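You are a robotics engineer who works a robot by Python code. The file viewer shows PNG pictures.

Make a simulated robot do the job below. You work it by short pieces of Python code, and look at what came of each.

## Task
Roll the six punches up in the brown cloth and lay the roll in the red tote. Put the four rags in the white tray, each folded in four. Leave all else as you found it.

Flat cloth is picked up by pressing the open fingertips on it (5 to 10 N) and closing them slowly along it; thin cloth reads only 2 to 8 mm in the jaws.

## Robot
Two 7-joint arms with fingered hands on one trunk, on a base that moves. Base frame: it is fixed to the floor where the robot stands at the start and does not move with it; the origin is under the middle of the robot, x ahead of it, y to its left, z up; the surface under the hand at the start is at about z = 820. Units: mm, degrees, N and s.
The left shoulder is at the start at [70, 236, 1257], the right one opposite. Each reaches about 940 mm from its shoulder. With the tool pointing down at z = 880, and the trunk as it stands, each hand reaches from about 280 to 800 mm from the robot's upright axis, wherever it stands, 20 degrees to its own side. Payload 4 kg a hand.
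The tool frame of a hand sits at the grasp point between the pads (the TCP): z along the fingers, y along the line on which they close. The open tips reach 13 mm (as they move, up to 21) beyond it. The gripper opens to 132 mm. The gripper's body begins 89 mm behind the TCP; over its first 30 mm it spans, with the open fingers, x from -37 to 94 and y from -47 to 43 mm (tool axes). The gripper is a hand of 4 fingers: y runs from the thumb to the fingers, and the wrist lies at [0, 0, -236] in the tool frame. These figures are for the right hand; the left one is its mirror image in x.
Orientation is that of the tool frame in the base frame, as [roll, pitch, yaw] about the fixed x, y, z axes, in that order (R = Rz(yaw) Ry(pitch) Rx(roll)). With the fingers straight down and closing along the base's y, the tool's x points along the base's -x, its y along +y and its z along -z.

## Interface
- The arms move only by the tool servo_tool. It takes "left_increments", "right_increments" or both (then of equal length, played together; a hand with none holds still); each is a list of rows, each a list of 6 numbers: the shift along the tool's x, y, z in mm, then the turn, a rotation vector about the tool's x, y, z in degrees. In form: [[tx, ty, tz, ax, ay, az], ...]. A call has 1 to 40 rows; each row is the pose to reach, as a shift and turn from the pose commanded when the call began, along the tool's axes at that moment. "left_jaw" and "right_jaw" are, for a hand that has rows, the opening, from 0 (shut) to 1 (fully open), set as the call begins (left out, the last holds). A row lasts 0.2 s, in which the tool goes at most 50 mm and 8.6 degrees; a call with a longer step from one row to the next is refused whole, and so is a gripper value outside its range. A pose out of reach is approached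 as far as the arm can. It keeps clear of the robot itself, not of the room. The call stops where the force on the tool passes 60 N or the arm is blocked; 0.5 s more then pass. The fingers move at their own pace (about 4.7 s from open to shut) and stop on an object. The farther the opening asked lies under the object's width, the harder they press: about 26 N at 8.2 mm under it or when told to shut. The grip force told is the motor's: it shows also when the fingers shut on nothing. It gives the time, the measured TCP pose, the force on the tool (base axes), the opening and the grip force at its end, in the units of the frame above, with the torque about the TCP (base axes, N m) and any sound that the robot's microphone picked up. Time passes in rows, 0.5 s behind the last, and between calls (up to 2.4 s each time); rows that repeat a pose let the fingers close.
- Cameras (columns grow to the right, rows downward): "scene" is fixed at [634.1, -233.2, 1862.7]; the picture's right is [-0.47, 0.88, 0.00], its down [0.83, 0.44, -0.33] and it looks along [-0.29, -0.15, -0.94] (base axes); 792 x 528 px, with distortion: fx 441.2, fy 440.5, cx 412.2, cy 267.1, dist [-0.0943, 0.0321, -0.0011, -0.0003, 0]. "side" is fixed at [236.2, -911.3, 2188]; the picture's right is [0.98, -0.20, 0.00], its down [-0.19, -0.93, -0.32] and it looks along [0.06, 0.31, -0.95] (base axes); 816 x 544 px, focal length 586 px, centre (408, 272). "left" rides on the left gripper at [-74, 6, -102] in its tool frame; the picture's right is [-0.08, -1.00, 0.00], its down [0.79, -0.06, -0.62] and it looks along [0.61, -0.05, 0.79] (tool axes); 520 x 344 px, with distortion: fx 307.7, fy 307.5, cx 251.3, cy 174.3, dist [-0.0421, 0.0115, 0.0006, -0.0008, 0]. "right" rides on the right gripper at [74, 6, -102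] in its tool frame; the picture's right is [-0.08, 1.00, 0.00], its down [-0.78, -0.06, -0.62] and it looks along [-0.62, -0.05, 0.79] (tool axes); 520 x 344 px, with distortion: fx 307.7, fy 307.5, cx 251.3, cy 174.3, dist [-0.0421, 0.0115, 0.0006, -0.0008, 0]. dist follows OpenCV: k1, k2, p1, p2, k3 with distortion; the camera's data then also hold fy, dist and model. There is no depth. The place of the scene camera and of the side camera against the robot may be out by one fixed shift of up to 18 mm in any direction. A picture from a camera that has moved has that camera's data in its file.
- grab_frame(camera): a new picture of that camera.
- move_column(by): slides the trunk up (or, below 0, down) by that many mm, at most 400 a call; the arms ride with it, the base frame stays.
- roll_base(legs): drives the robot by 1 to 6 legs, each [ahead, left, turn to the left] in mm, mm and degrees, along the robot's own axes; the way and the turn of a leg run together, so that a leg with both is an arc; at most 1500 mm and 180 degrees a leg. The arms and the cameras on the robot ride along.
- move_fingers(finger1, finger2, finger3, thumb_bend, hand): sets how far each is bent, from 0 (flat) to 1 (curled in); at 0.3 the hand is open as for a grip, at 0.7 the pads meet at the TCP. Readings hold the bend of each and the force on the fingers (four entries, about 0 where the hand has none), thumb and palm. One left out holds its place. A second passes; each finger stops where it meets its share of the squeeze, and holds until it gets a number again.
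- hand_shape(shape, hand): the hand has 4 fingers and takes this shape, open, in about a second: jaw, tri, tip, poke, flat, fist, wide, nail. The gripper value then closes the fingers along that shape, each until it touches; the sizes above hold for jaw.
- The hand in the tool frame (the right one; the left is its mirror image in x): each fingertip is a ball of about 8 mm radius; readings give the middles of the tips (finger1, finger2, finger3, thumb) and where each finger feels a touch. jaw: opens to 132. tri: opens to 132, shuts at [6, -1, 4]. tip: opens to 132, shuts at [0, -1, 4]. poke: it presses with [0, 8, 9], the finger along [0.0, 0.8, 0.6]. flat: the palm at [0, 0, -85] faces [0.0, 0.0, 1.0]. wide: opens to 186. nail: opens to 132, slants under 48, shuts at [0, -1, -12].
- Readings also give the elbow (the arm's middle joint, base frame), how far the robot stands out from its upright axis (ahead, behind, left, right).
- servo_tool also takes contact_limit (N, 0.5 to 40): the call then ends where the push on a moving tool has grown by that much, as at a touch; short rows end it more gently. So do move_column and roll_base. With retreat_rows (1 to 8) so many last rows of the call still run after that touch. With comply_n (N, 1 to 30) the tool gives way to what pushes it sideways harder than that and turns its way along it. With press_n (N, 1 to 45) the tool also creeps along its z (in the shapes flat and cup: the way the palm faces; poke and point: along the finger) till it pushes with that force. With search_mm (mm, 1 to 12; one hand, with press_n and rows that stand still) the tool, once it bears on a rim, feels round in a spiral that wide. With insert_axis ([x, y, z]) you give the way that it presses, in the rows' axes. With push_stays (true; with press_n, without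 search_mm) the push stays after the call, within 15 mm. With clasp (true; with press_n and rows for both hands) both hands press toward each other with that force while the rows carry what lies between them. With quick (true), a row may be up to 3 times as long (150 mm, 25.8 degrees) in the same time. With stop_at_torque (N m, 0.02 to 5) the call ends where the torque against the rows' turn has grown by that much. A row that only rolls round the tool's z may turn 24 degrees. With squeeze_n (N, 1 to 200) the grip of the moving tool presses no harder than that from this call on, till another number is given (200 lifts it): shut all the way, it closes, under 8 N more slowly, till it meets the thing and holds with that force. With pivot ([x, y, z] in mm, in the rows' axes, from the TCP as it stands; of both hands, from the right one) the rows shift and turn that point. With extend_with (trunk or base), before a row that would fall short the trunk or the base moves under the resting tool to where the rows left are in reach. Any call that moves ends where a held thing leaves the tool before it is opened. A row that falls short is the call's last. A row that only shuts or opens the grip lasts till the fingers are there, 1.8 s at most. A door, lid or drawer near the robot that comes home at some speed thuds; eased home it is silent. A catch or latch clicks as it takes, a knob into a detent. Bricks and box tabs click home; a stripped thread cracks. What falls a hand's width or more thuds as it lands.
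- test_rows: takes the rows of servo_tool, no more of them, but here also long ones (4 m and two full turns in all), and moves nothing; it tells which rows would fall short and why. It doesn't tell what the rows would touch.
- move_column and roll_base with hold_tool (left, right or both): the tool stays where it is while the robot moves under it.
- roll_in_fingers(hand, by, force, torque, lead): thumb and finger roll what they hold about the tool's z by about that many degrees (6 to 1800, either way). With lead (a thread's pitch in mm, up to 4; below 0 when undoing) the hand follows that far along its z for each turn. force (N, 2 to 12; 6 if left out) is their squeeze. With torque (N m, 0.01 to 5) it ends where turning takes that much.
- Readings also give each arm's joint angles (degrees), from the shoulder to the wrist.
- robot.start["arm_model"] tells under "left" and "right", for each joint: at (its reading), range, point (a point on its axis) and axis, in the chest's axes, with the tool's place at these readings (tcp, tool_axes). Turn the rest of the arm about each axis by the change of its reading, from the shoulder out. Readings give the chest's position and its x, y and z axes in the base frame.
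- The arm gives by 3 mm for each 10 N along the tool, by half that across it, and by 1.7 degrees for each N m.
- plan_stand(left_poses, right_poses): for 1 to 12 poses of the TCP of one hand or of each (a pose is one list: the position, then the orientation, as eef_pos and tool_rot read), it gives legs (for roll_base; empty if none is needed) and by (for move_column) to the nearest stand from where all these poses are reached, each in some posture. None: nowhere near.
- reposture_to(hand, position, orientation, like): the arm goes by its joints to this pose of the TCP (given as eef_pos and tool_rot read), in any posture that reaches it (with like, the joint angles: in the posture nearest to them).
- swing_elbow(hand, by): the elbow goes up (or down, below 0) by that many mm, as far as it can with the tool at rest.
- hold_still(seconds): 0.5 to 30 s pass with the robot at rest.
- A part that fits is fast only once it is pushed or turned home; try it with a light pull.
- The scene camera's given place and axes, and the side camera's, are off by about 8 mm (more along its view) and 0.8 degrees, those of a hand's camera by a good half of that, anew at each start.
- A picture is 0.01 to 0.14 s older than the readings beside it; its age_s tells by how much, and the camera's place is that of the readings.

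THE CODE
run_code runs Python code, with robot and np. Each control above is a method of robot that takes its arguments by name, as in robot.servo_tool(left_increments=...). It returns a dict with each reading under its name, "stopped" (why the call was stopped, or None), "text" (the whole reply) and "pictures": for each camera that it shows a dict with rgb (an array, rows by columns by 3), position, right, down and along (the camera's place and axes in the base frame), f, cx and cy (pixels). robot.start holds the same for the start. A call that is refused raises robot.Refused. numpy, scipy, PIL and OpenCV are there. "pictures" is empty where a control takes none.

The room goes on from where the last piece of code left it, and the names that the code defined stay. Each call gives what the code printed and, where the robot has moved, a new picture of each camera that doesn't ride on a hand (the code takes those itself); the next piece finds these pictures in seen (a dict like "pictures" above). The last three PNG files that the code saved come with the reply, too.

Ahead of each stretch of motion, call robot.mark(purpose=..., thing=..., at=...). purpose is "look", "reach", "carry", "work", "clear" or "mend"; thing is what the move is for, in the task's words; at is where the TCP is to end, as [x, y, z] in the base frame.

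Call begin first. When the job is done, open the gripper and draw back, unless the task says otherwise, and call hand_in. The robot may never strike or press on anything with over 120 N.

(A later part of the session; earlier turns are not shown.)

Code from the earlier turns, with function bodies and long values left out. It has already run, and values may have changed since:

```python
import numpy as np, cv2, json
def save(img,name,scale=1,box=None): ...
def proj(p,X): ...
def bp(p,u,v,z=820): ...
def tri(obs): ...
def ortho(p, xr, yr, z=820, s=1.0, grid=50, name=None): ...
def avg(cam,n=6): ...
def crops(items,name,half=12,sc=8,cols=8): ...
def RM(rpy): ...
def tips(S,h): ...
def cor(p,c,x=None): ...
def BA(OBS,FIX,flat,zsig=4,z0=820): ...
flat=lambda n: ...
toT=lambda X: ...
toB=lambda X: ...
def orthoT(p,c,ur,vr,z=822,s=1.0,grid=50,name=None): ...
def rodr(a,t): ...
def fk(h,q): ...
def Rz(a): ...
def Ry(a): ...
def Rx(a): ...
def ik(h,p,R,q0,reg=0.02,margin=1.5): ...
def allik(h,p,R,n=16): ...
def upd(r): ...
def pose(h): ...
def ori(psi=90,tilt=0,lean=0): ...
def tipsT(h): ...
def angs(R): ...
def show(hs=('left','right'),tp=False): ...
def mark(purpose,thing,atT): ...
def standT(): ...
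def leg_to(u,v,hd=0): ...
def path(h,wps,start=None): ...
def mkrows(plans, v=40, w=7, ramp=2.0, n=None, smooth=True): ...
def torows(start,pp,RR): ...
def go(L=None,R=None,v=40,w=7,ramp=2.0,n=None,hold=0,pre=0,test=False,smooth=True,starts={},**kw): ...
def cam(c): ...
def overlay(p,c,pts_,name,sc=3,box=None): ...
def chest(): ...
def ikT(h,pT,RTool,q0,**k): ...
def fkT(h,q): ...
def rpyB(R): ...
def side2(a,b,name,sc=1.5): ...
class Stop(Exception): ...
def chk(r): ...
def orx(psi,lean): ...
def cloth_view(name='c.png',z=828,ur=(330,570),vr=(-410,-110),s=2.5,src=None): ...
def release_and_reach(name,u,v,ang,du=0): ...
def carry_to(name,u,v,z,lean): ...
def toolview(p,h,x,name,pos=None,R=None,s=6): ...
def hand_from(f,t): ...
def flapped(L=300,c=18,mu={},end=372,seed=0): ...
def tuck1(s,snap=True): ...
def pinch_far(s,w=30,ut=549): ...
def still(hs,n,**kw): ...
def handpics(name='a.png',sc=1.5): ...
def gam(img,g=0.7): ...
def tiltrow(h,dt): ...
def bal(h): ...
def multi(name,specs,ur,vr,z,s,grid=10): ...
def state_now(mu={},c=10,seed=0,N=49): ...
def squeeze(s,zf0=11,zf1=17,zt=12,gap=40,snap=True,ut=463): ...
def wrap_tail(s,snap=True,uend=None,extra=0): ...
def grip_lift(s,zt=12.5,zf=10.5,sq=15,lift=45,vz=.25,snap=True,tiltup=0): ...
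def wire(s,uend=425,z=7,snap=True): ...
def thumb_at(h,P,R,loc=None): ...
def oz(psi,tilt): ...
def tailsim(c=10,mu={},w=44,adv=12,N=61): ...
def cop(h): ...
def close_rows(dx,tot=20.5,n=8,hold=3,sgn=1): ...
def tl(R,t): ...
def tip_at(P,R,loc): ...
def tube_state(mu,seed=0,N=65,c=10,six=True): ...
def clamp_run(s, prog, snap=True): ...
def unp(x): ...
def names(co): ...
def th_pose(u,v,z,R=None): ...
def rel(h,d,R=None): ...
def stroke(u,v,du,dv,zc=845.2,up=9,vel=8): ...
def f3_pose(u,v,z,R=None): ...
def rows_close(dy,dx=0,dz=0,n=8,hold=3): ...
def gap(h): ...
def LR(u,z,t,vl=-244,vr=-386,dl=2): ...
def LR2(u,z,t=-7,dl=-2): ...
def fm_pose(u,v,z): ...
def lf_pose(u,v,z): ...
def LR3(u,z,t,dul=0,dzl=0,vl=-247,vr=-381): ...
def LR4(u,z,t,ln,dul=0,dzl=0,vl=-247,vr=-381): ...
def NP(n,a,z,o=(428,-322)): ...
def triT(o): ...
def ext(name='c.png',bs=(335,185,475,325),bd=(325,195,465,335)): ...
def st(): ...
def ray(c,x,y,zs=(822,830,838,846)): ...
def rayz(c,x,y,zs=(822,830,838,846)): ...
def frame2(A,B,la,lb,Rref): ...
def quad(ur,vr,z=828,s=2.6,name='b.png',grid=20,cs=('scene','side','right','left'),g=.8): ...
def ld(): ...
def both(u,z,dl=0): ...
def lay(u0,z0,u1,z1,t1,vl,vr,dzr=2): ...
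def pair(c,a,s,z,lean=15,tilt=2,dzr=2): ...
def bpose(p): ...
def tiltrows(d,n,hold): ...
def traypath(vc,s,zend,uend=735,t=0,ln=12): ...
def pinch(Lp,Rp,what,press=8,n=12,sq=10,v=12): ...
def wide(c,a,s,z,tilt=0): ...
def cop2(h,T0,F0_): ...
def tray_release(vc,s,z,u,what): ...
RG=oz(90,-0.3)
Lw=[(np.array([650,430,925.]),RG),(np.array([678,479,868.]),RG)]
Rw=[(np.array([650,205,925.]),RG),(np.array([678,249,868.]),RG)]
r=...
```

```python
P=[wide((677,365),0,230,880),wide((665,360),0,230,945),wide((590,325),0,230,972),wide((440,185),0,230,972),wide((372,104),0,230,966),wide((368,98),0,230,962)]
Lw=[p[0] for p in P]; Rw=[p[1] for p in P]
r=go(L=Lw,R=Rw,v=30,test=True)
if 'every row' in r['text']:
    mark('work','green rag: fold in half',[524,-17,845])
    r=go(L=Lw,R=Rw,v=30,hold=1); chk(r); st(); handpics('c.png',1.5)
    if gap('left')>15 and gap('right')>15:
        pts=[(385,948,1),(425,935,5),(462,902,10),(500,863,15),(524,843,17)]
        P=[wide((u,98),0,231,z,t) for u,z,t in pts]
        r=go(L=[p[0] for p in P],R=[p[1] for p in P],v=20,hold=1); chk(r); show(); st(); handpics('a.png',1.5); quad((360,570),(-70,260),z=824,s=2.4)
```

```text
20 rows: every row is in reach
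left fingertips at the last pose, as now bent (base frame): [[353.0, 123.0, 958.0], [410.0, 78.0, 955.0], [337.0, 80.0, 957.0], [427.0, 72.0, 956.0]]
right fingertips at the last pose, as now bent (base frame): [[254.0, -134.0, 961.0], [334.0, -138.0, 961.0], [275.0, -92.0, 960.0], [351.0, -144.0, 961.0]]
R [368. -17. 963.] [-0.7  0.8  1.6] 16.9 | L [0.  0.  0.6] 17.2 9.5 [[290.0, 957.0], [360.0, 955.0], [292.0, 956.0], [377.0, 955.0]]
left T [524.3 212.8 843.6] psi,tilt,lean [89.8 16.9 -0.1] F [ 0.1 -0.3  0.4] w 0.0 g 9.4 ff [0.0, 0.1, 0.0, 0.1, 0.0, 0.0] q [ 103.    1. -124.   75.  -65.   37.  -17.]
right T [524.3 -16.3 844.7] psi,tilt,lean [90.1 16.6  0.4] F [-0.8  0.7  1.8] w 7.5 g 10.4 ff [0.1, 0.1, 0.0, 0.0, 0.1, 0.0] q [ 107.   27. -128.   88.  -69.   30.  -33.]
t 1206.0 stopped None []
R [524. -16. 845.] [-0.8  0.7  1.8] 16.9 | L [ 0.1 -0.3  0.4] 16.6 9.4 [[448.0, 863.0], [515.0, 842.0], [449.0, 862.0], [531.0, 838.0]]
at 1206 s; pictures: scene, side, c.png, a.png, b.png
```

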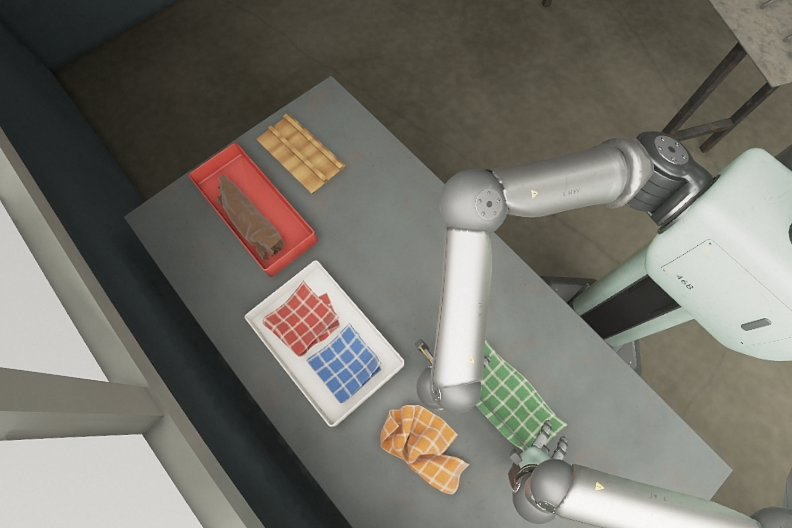

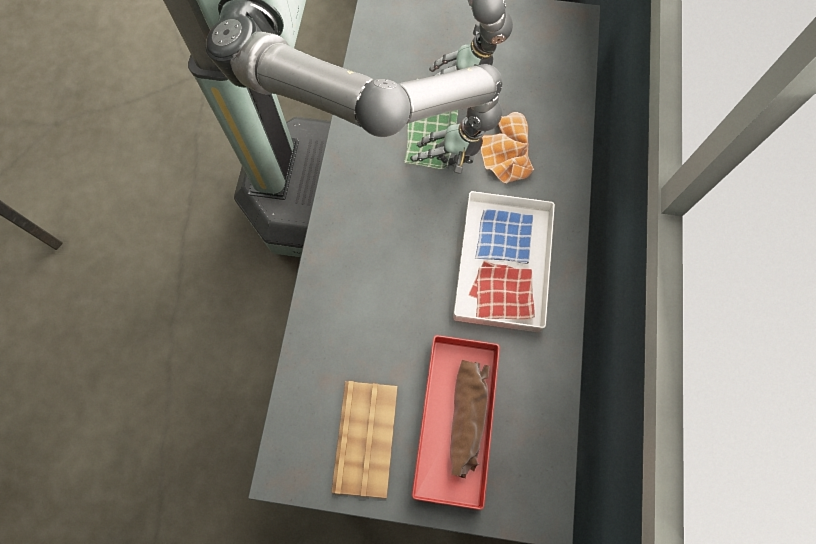

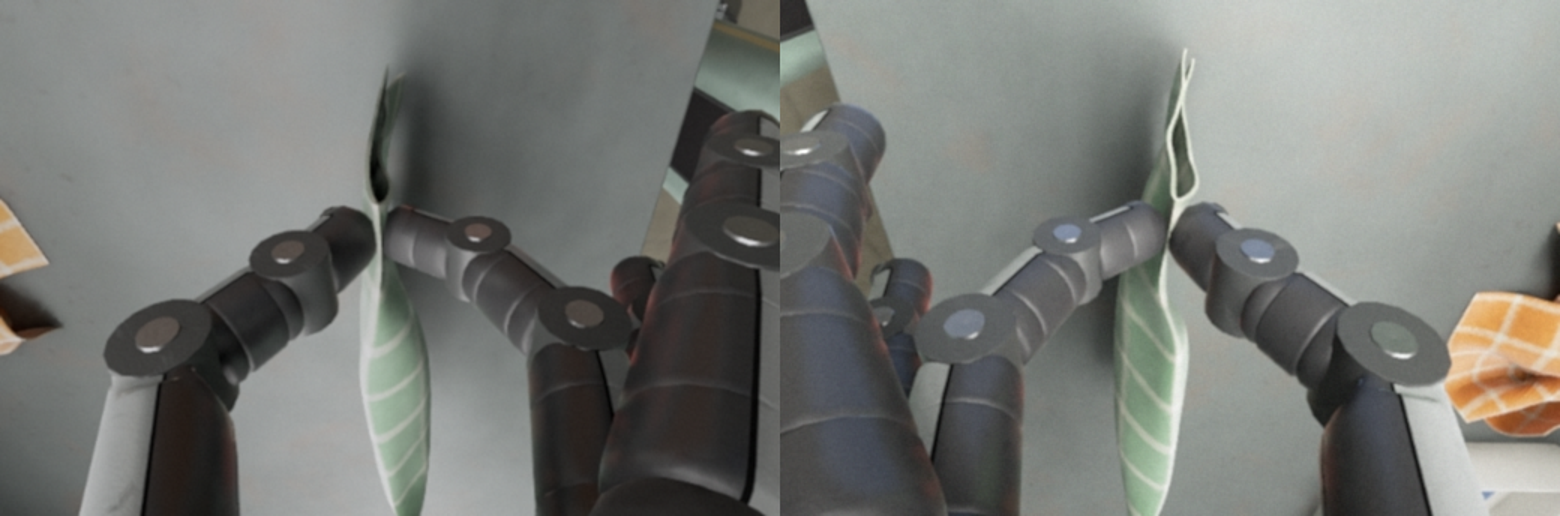

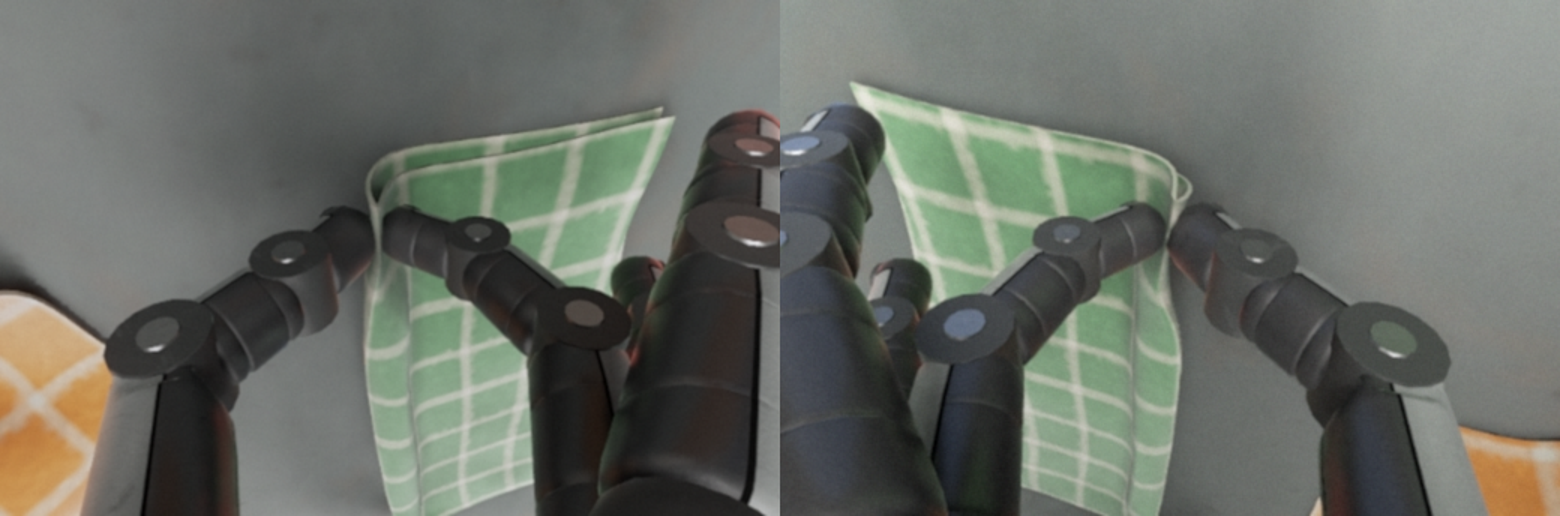

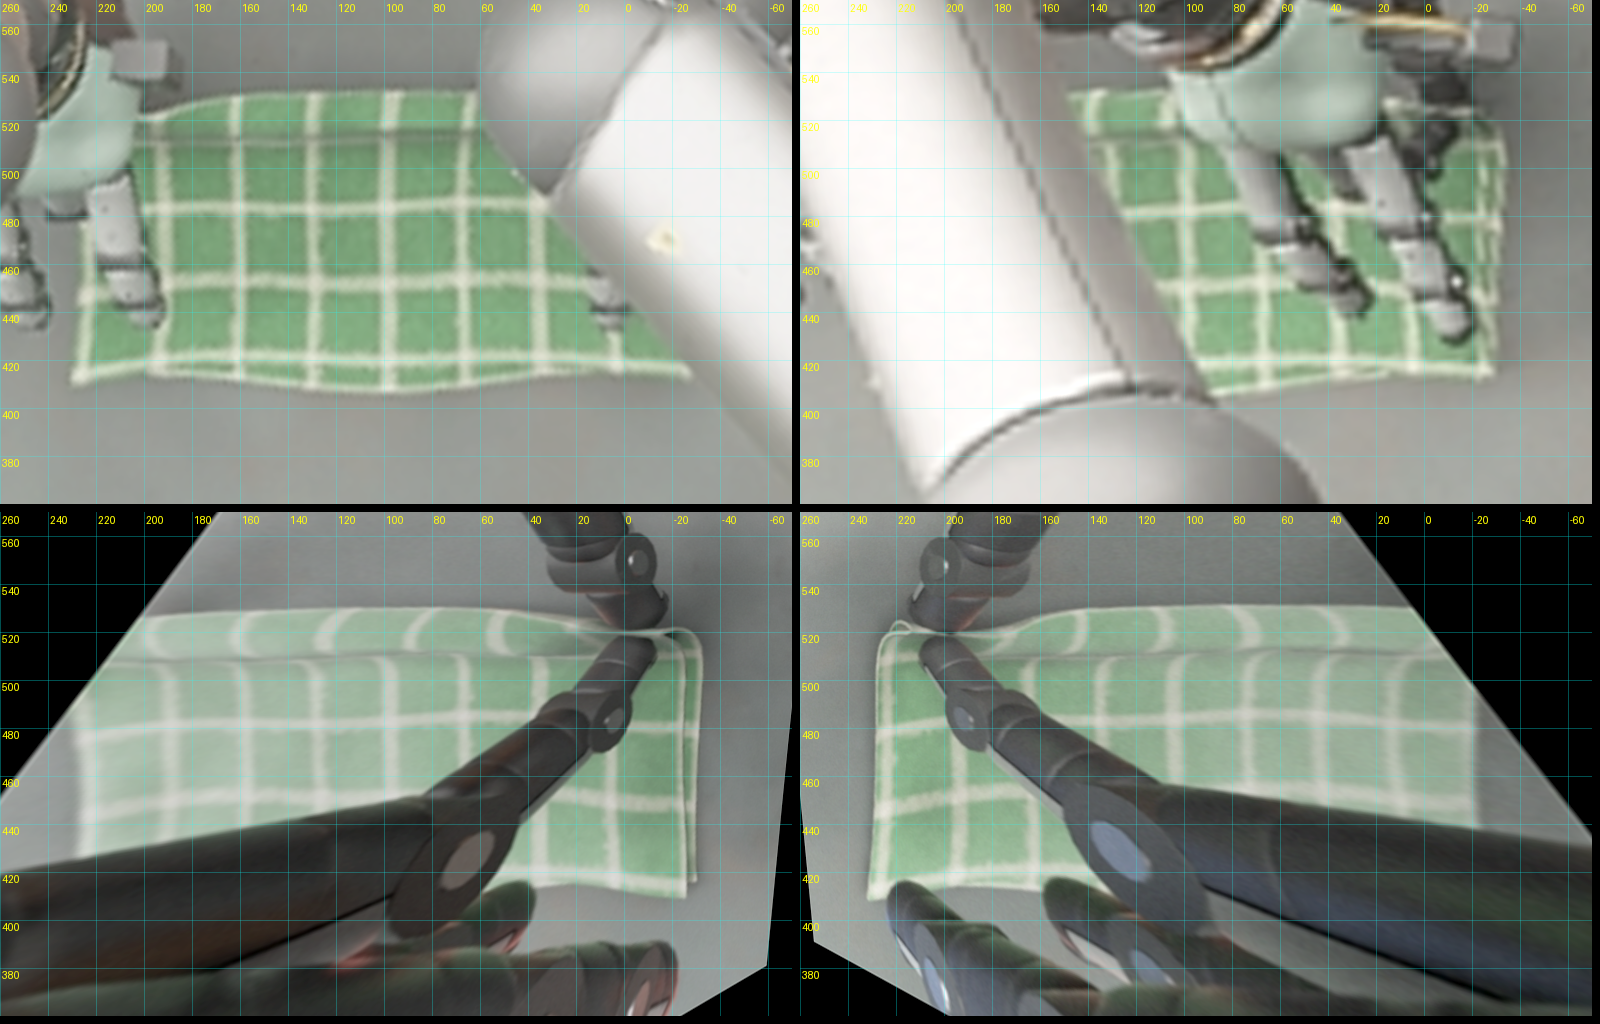

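```python
def release1(u,vc,s,what):
    mark('clear',what,[u+8,vc-s/2,868])
    P=[wide((u+4,vc),0,s,844,15),wide((u+8,vc),0,s,851,12)]
    r=go(L=[p[0] for p in P],R=[p[1] for p in P],n=4,hold=2,left_jaw=0.17,right_jaw=0.17); chk(r)
def over_mid(c,u,s,what):
    a=pair(c,-50,190,893,12,0); b=pair(c,-90,100,875,12,0); f=wide((u+6,c[1]),-8,s-4,876,6)
    mark('reach',what,[c[0]-50,c[1],837])
    r=go(L=[f[0],a[0],b[0]],R=[f[1],a[1],b[1]],v=35,w=8,left_jaw=0.29,right_jaw=0.29,hold=1); chk(r); show()
release1(524,98,231,'green rag: let go of the first fold')
over_mid((478,99),524,231,'green rag: middle of the strip'); handpics('a.png',1.5); quad((380,580),(-60,270),z=825,s=2.4)
```

```text
left T [527.3  98.8 875.1] psi,tilt,lean [ 0.1 12.  -0.1] F [0.2 0.3 0.5] w 38.4 g 0.1 ff [0.1, 0.1, 0.0, 0.0, 0.0, 0.0] q [ 109.  -16. -129.   66.  -56.   46.  -94.]
right T [428.2  98.7 877.7] psi,tilt,lean [  0.1 -11.8   0. ] F [-0.9  0.3  1.7] w 37.1 g 0.2 ff [0.0, 0.0, 0.0, 0.0, 0.1, 0.0] q [ 109.   25. -114.  132.  -70.   -9.  104.]
t 1210.9 stopped None []
at 1211 s; pictures: scene, side, a.png, b.png
```

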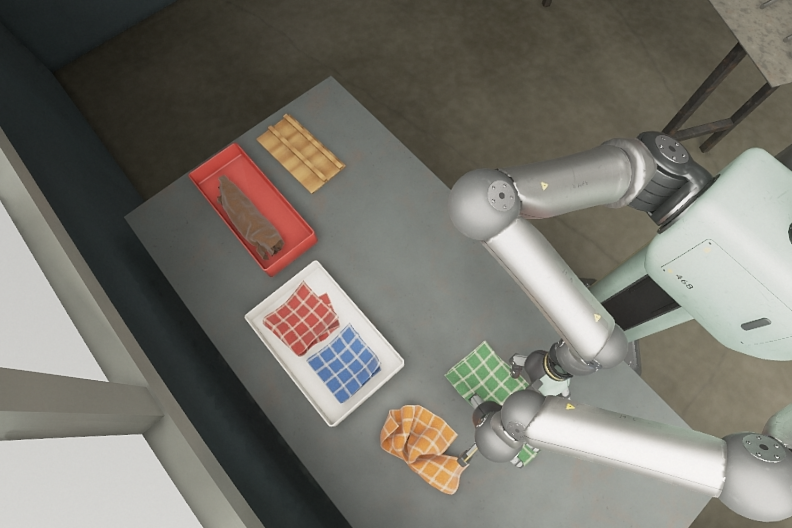

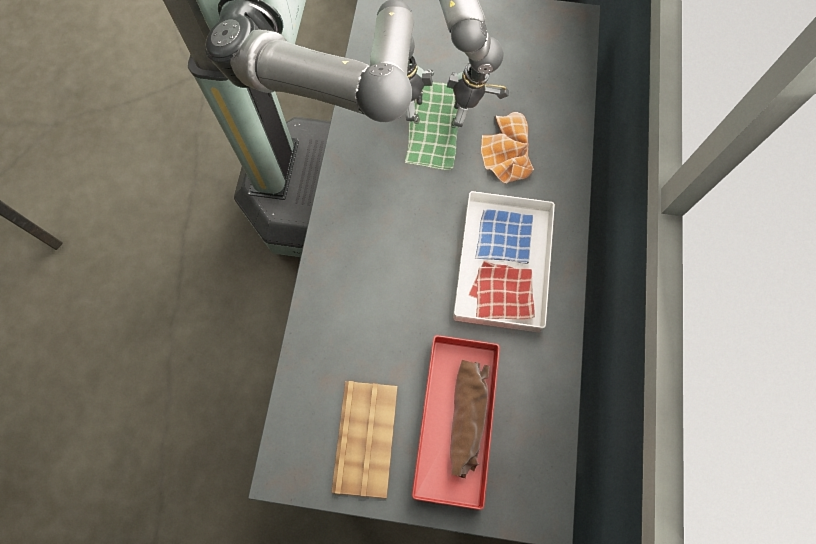

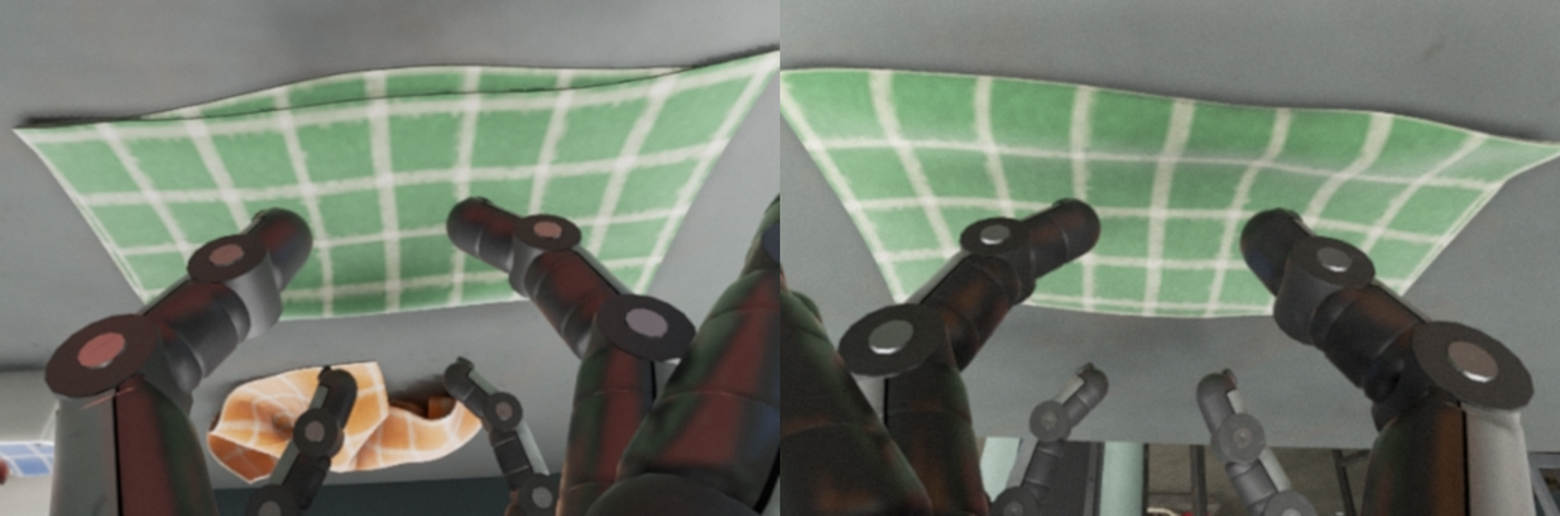

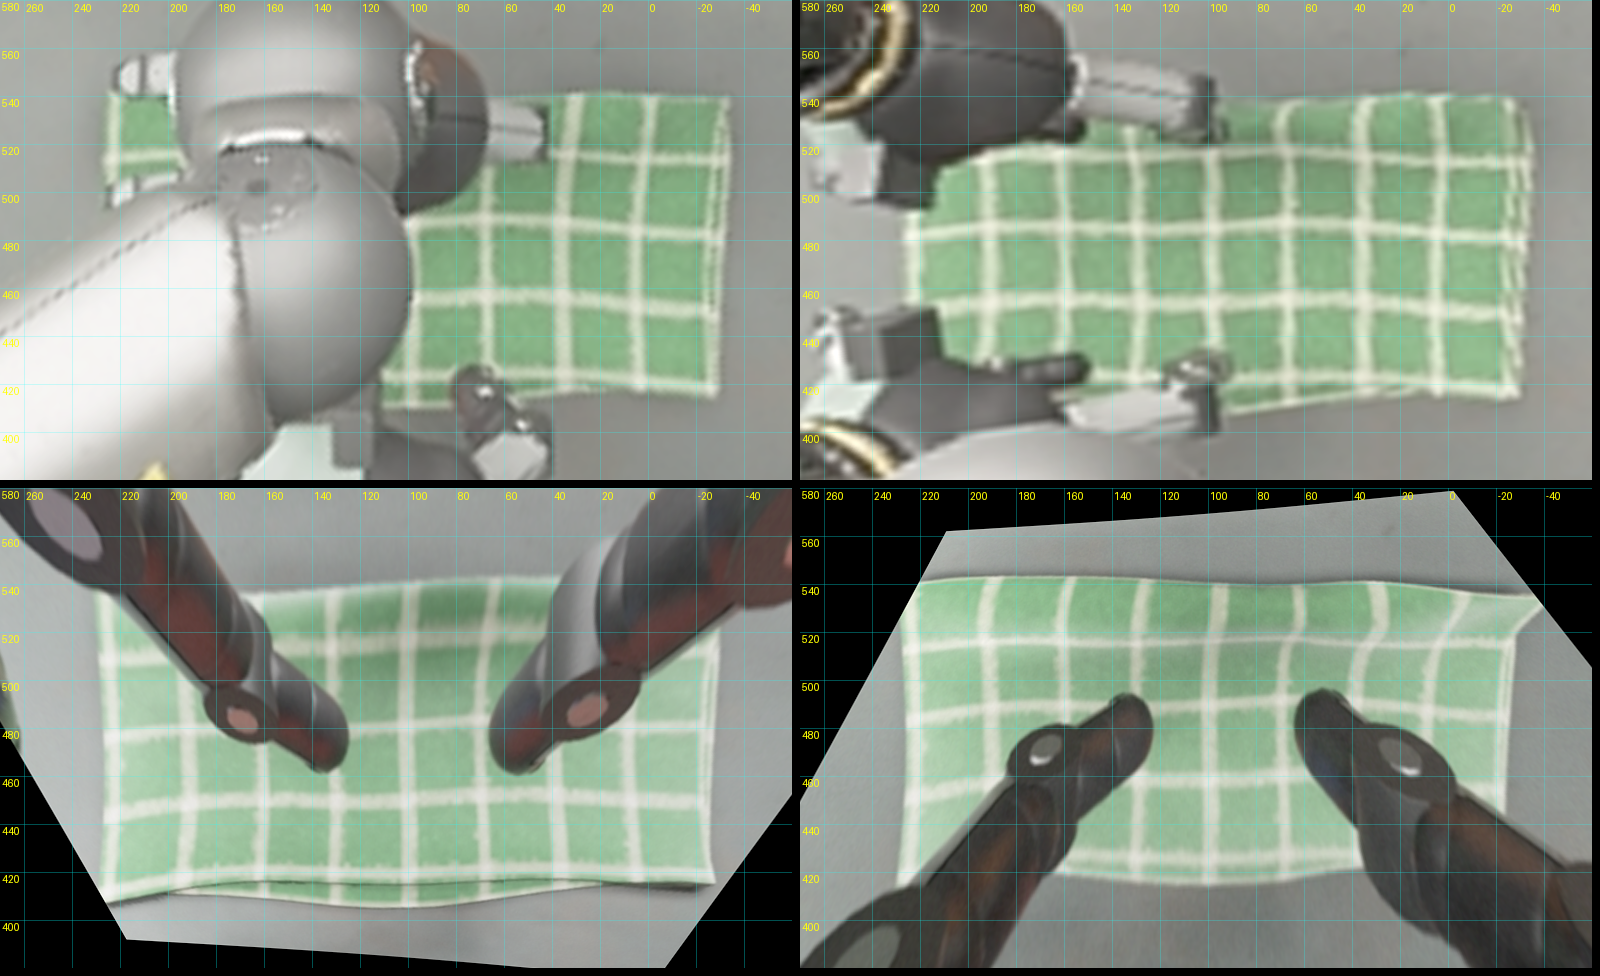

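```python
b=pair((477,97.7),-92,96,834.5,12,tilt=-0.2)
pinch(b[0],b[1],'green rag: pinch the middle of the strip',n=11); handpics('a.png',1.5)
```

```text
cop [array([-6.3, 14.4]), array([-16. , -15.1])] [array([0.8, 0.9, 9.6]), array([-1.2,  0.3,  6.3])] [array([827. , 829.4]), array([830.3, 832.1])]
gaps [19.2, 18.8]
left T [524.3  94.8 832.8] psi,tilt,lean [-1.8 11.9 -0.1] F [-0.7 -0.1  9.4] w 1.0 g 10.5 ff [0.0, 0.0, 0.1, 0.0, 3.0, 0.0] q [ 102.  -16. -127.   61.  -60.   40. -101.]
right T [429.7  99.6 835.2] psi,tilt,lean [ -2.5 -12.1  -0.7] F [-0.1 -0.7  8.7] w 3.7 g 9.8 ff [0.4, 0.1, 0.0, 0.0, 0.1, 0.0] q [ 104.   23. -117.  128.  -68.  -15.  105.]
t 1218.4 stopped None []
at 1218 s; pictures: scene, side, a.png
```

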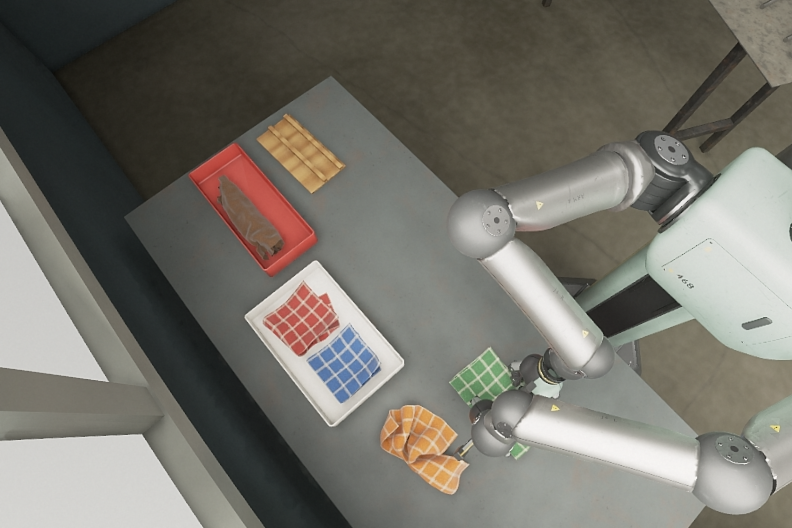

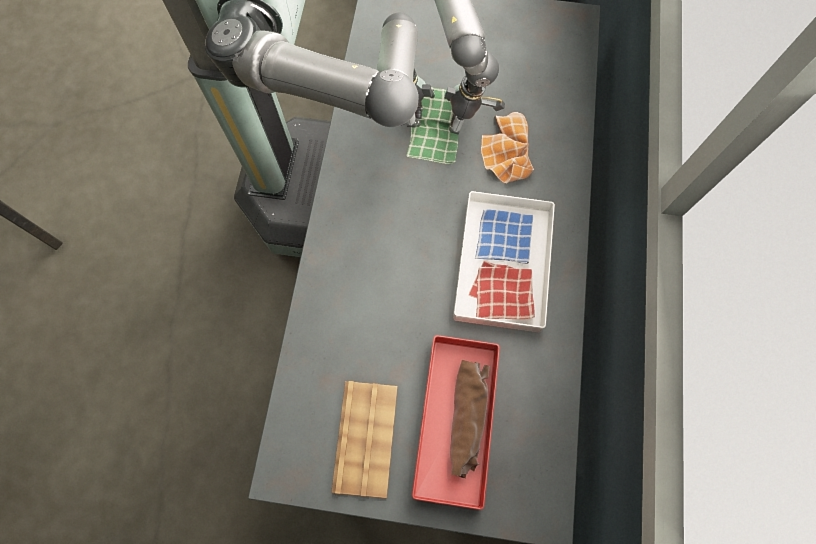

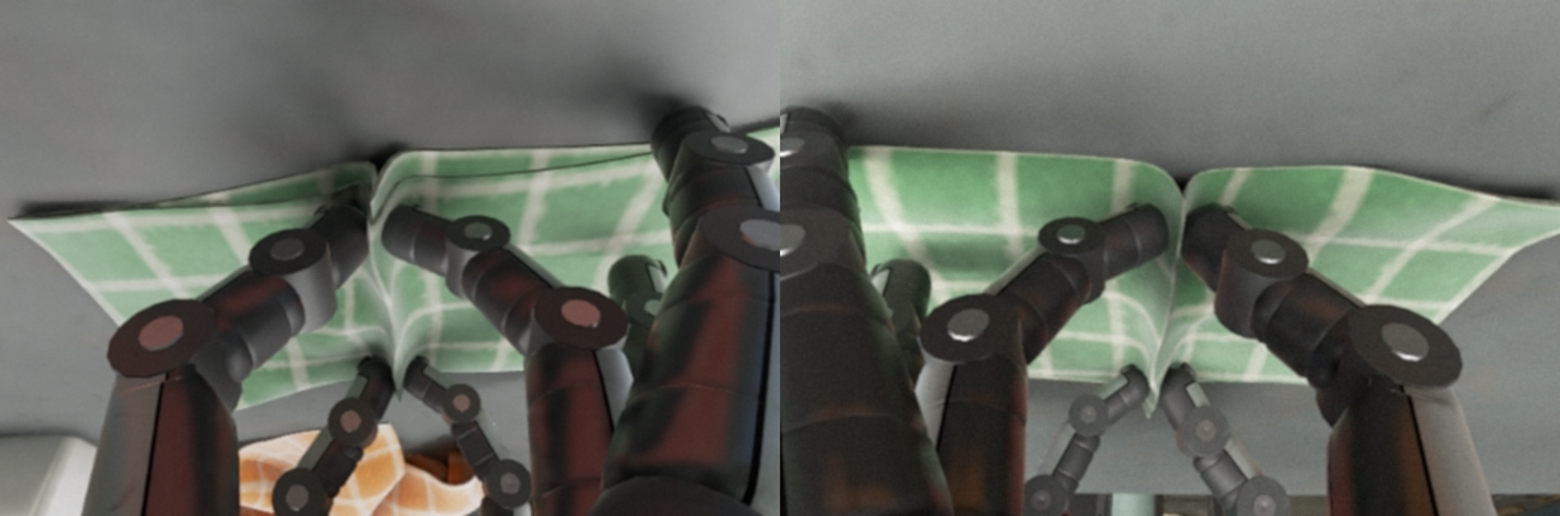

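```python
def lift2(c,a,s,what,vt,zc=980):
    sv=standT()[1]
    P=[pair(c,a,s,880,12,0),pair((c[0]+1,c[1]+1),a+2,s,945,12,0),pair((c[0]+6,c[1]+0.15*(sv-c[1])),a*0.76,s-1,zc-3,12,0),pair((0.5*(c[0]+505),c[1]+0.65*(sv-c[1])),a*0.38,s-2,zc,12,0),pair((505,sv),0,s-3,zc,12,0)]
    Lw=[p[0] for p in P]; Rw=[p[1] for p in P]
    r=go(L=Lw,R=Rw,v=24,w=7,test=True)
    if 'every row' not in r['text']: return False
    mark('carry',what,[732,vt-s/2,864])
    r=go(L=Lw,R=Rw,v=24,w=7,squeeze_n=12,left_jaw=0,right_jaw=0); chk(r); st(); handpics('c.png',1.5)
    return gap('left')>15 and gap('right')>15
if lift2((477,97.5),-92,95,'green rag: fold again and take to the white tray',-198):
    upd(robot.roll_base(legs=[leg_to(13,-203,0)])); show(); print(standT()); handpics('a.png',1.5)
```

```text
20 rows: every row is in reach
left fingertips at the last pose, as now bent (base frame): [[485.0, 110.0, 971.0], [550.0, 61.0, 972.0], [477.0, 64.0, 978.0], [568.0, 55.0, 973.0]]
right fingertips at the last pose, as now bent (base frame): [[446.0, -22.0, 971.0], [519.0, -24.0, 976.0], [462.0, 20.0, 980.0], [537.0, -31.0, 977.0]]
R [505. 152. 980.] [-0.6  0.3  1.5] 18.3 | L [ 0.1 -0.3  0.5] 19.2 5.5 [[424.0, 970.0], [496.0, 971.0], [424.0, 977.0], [515.0, 973.0]]
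left T [ 505.5 -157.1  976.9] psi,tilt,lean [ 89.2  -0.1 -11.7] F [-0.   0.3  0.4] w 0.3 g 4.9 ff [0.1, 0.1, 0.1, 0.0, 0.0, 0.0] q [ 110.   28. -101.  108.  -71.   18.   -8.]
right T [ 505.5 -249.7  979.9] psi,tilt,lean [89.7  0.1 11.9] F [-0.3 -0.   1.6] w 3.4 g 12.6 ff [0.1, 0.0, 0.0, 0.1, 0.0, 0.1] q [ 119.   27. -112.  110.  -60.   23.   -4.]
t 1226.8 stopped None []
(np.float64(10.13170297992631), np.float64(-203.49869433174885), np.float64(0.10000000000000142))
at 1227 s; pictures: scene, side, c.png, a.png
```

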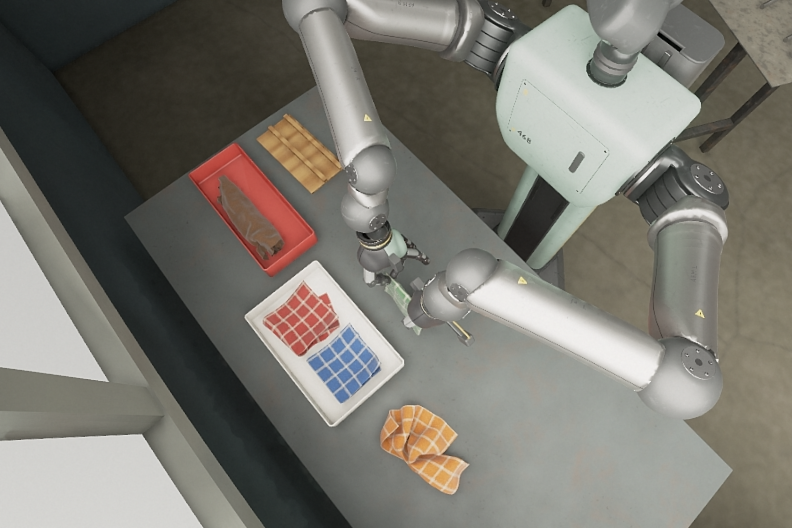

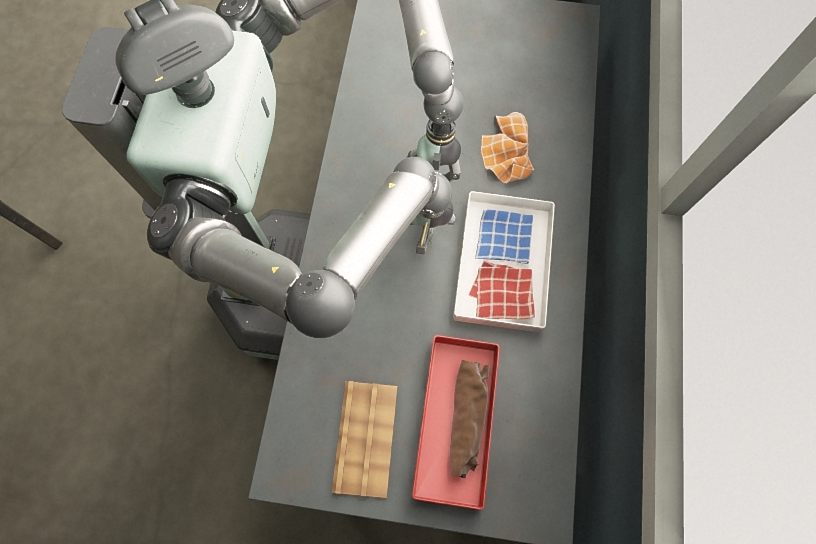

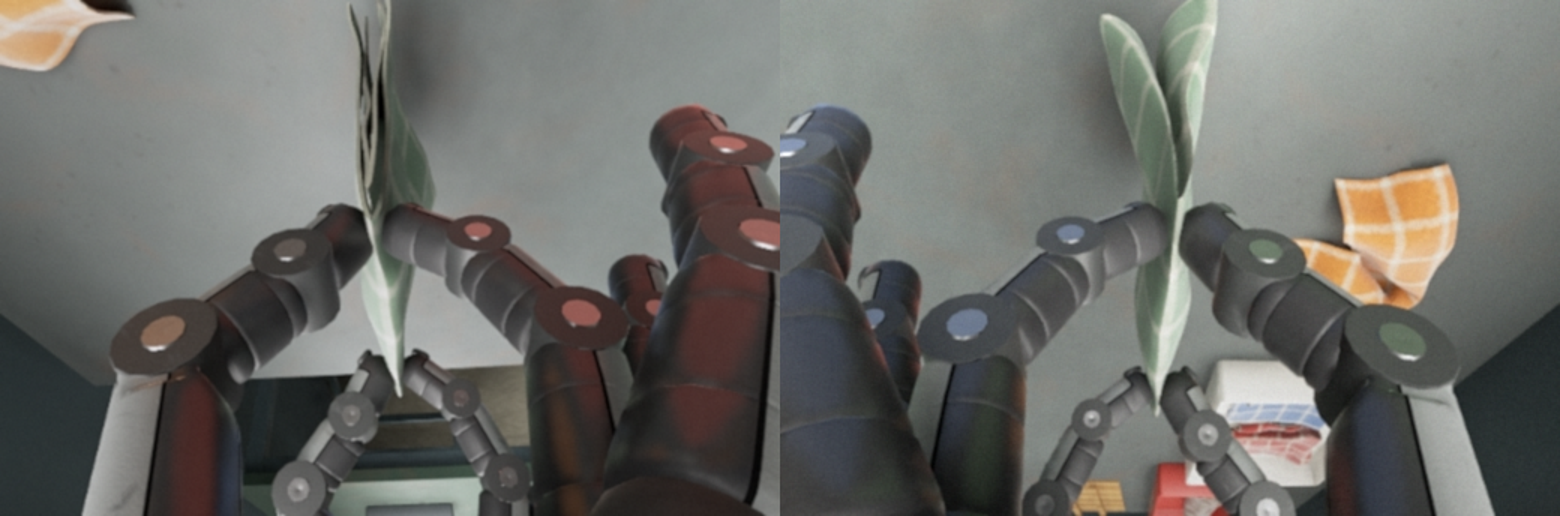

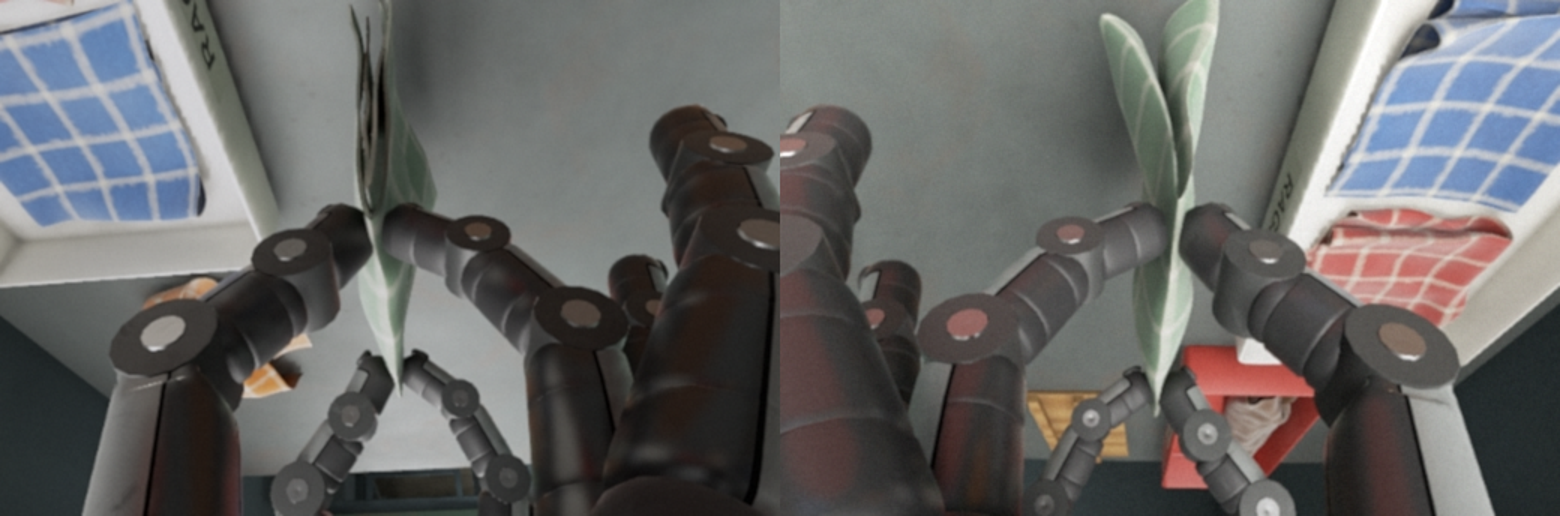

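```python
def traypath2(vc,s,zend,uend=734,ln=12):
    pts=[(560,979),(612,972),(657,942),(695,904),(718,878),(uend,zend)]
    P=[pair((u,vc),0,s,z,ln,0) for u,z in pts]
    return [p[0] for p in P],[p[1] for p in P]
Lw,Rw=traypath2(-198,92,862,uend=732)
r=go(L=Lw,R=Rw,v=18,test=True)
if 'every row' in r['text']:
    r=go(L=Lw,R=Rw,v=18,hold=1); chk(r); show(); st(); handpics('a.png',1.5); quad((570,810),(-320,-90),z=835,s=3,cs=('scene','side'))
```

```text
18 rows: every row is in reach
left fingertips at the last pose, as now bent (base frame): [[568.0, -344.0, 856.0], [629.0, -390.0, 858.0], [554.0, -387.0, 864.0], [647.0, -397.0, 859.0]]
right fingertips at the last pose, as now bent (base frame): [[525.0, -473.0, 856.0], [599.0, -475.0, 861.0], [541.0, -431.0, 865.0], [615.0, -481.0, 862.0]]
left T [ 734.7 -154.5  862.7] psi,tilt,lean [ 89.9  -0.2 -11.8] F [-0.1 -2.   0.4] w 0.3 g 11.2 ff [0.0, 0.0, 0.1, 0.0, 0.0, 0.0] q [  94.   -7. -133.   26.  -60.   49.  -44.]
right T [ 733.7 -244.4  864.7] psi,tilt,lean [89.8 -0.1 12.3] F [-0.4  2.3  1.8] w 3.4 g 11.7 ff [0.0, 0.1, 0.0, 0.0, 0.0, 0.0] q [  97.   -5. -137.   34.  -51.   50.  -34.]
t 1231.0 stopped None []
R [ 734. -244.  865.] [-0.4  2.3  1.8] 18.3 | L [-0.1 -2.   0.4] 18.4 11.2 [[657.0, 853.0], [727.0, 857.0], [657.0, 863.0], [745.0, 859.0]]
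at 1231 s; pictures: scene, side, a.png, b.png
```

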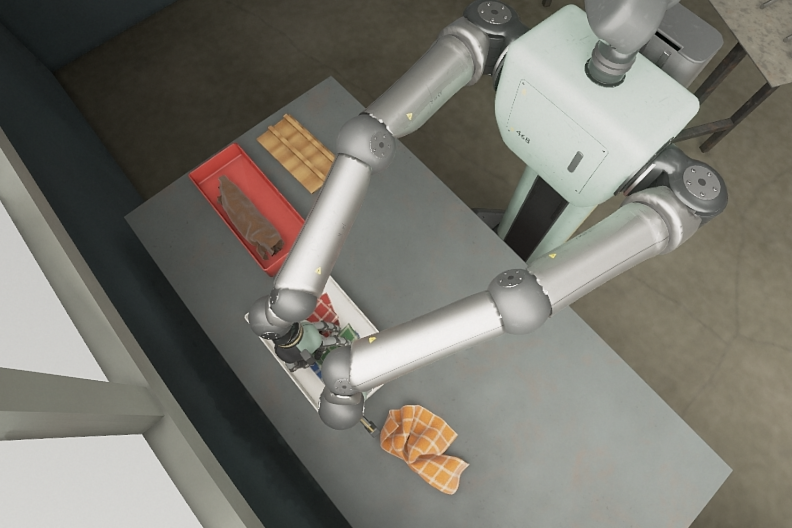

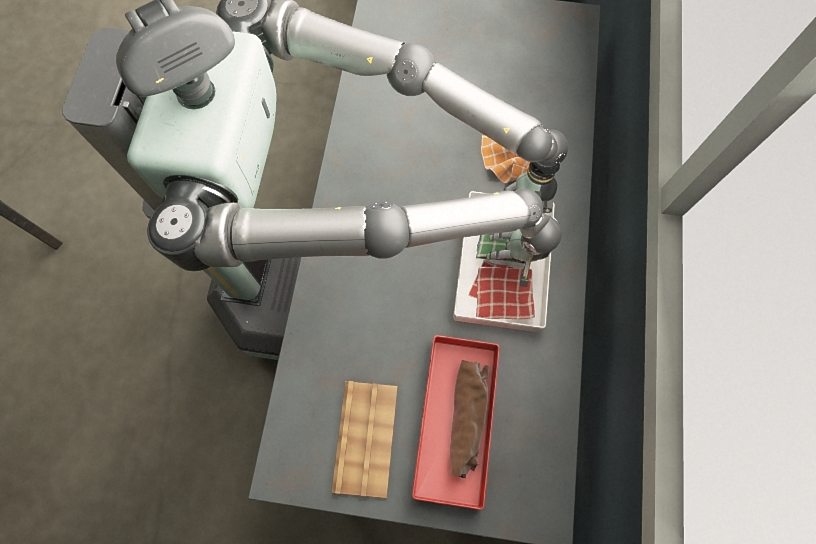

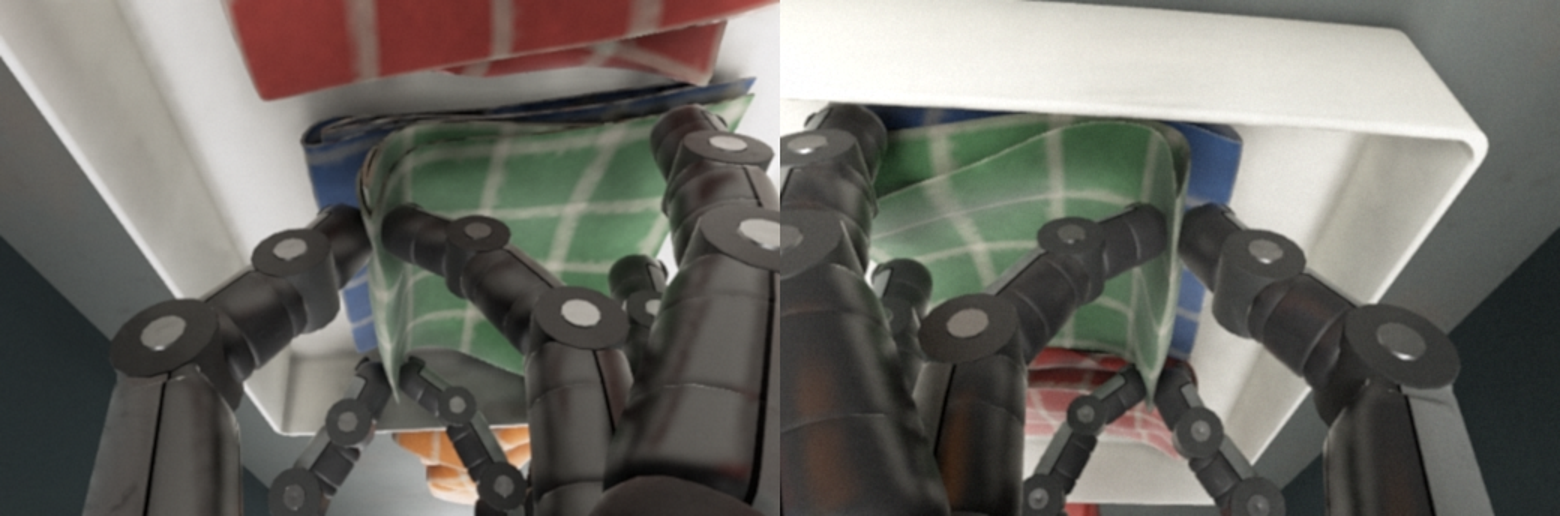

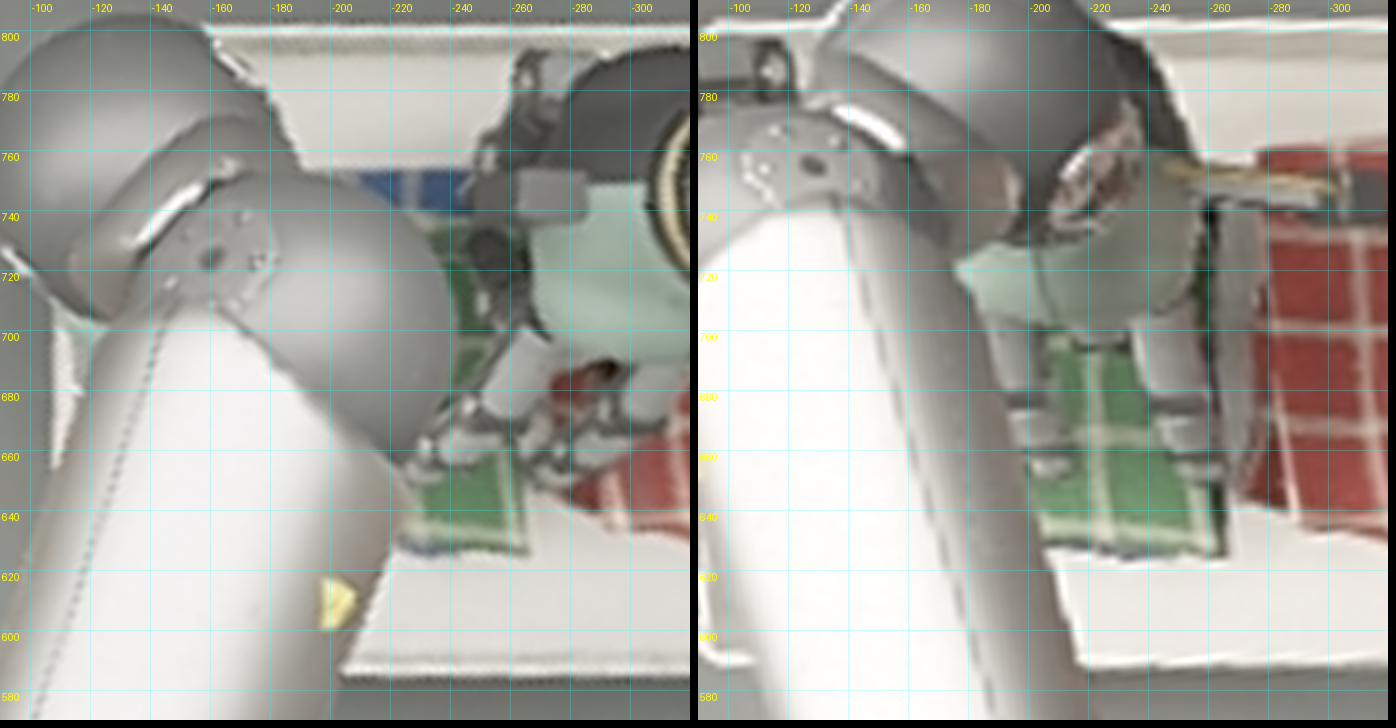

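```python
tray_release(-199,91,862,733,'green rag: let go in the tray'); handpics('a.png',1.5); quad((570,810),(-450,-90),z=835,s=2.2)
```

```text
left T [589.6 -99.7 973.7] psi,tilt,lean [90.2 -0.1 -3.3] F [-0.1 -0.   0.4] w 15.6 g 0.1 ff [0.0, 0.1, 0.1, 0.1, 0.1, 0.0] q [ 117.   20. -117.   90.  -69.   26.  -21.]
right T [ 588.8 -299.1  976.7] psi,tilt,lean [89.9 -0.4  2.9] F [-0.7  0.2  1.6] w 13.6 g 0.1 ff [0.1, 0.0, 0.0, 0.1, 0.1, 0.0] q [ 120.   18. -121.   90.  -66.   29.  -18.]
t 1236.7 stopped None []
at 1237 s; pictures: scene, side, a.png, b.png
```

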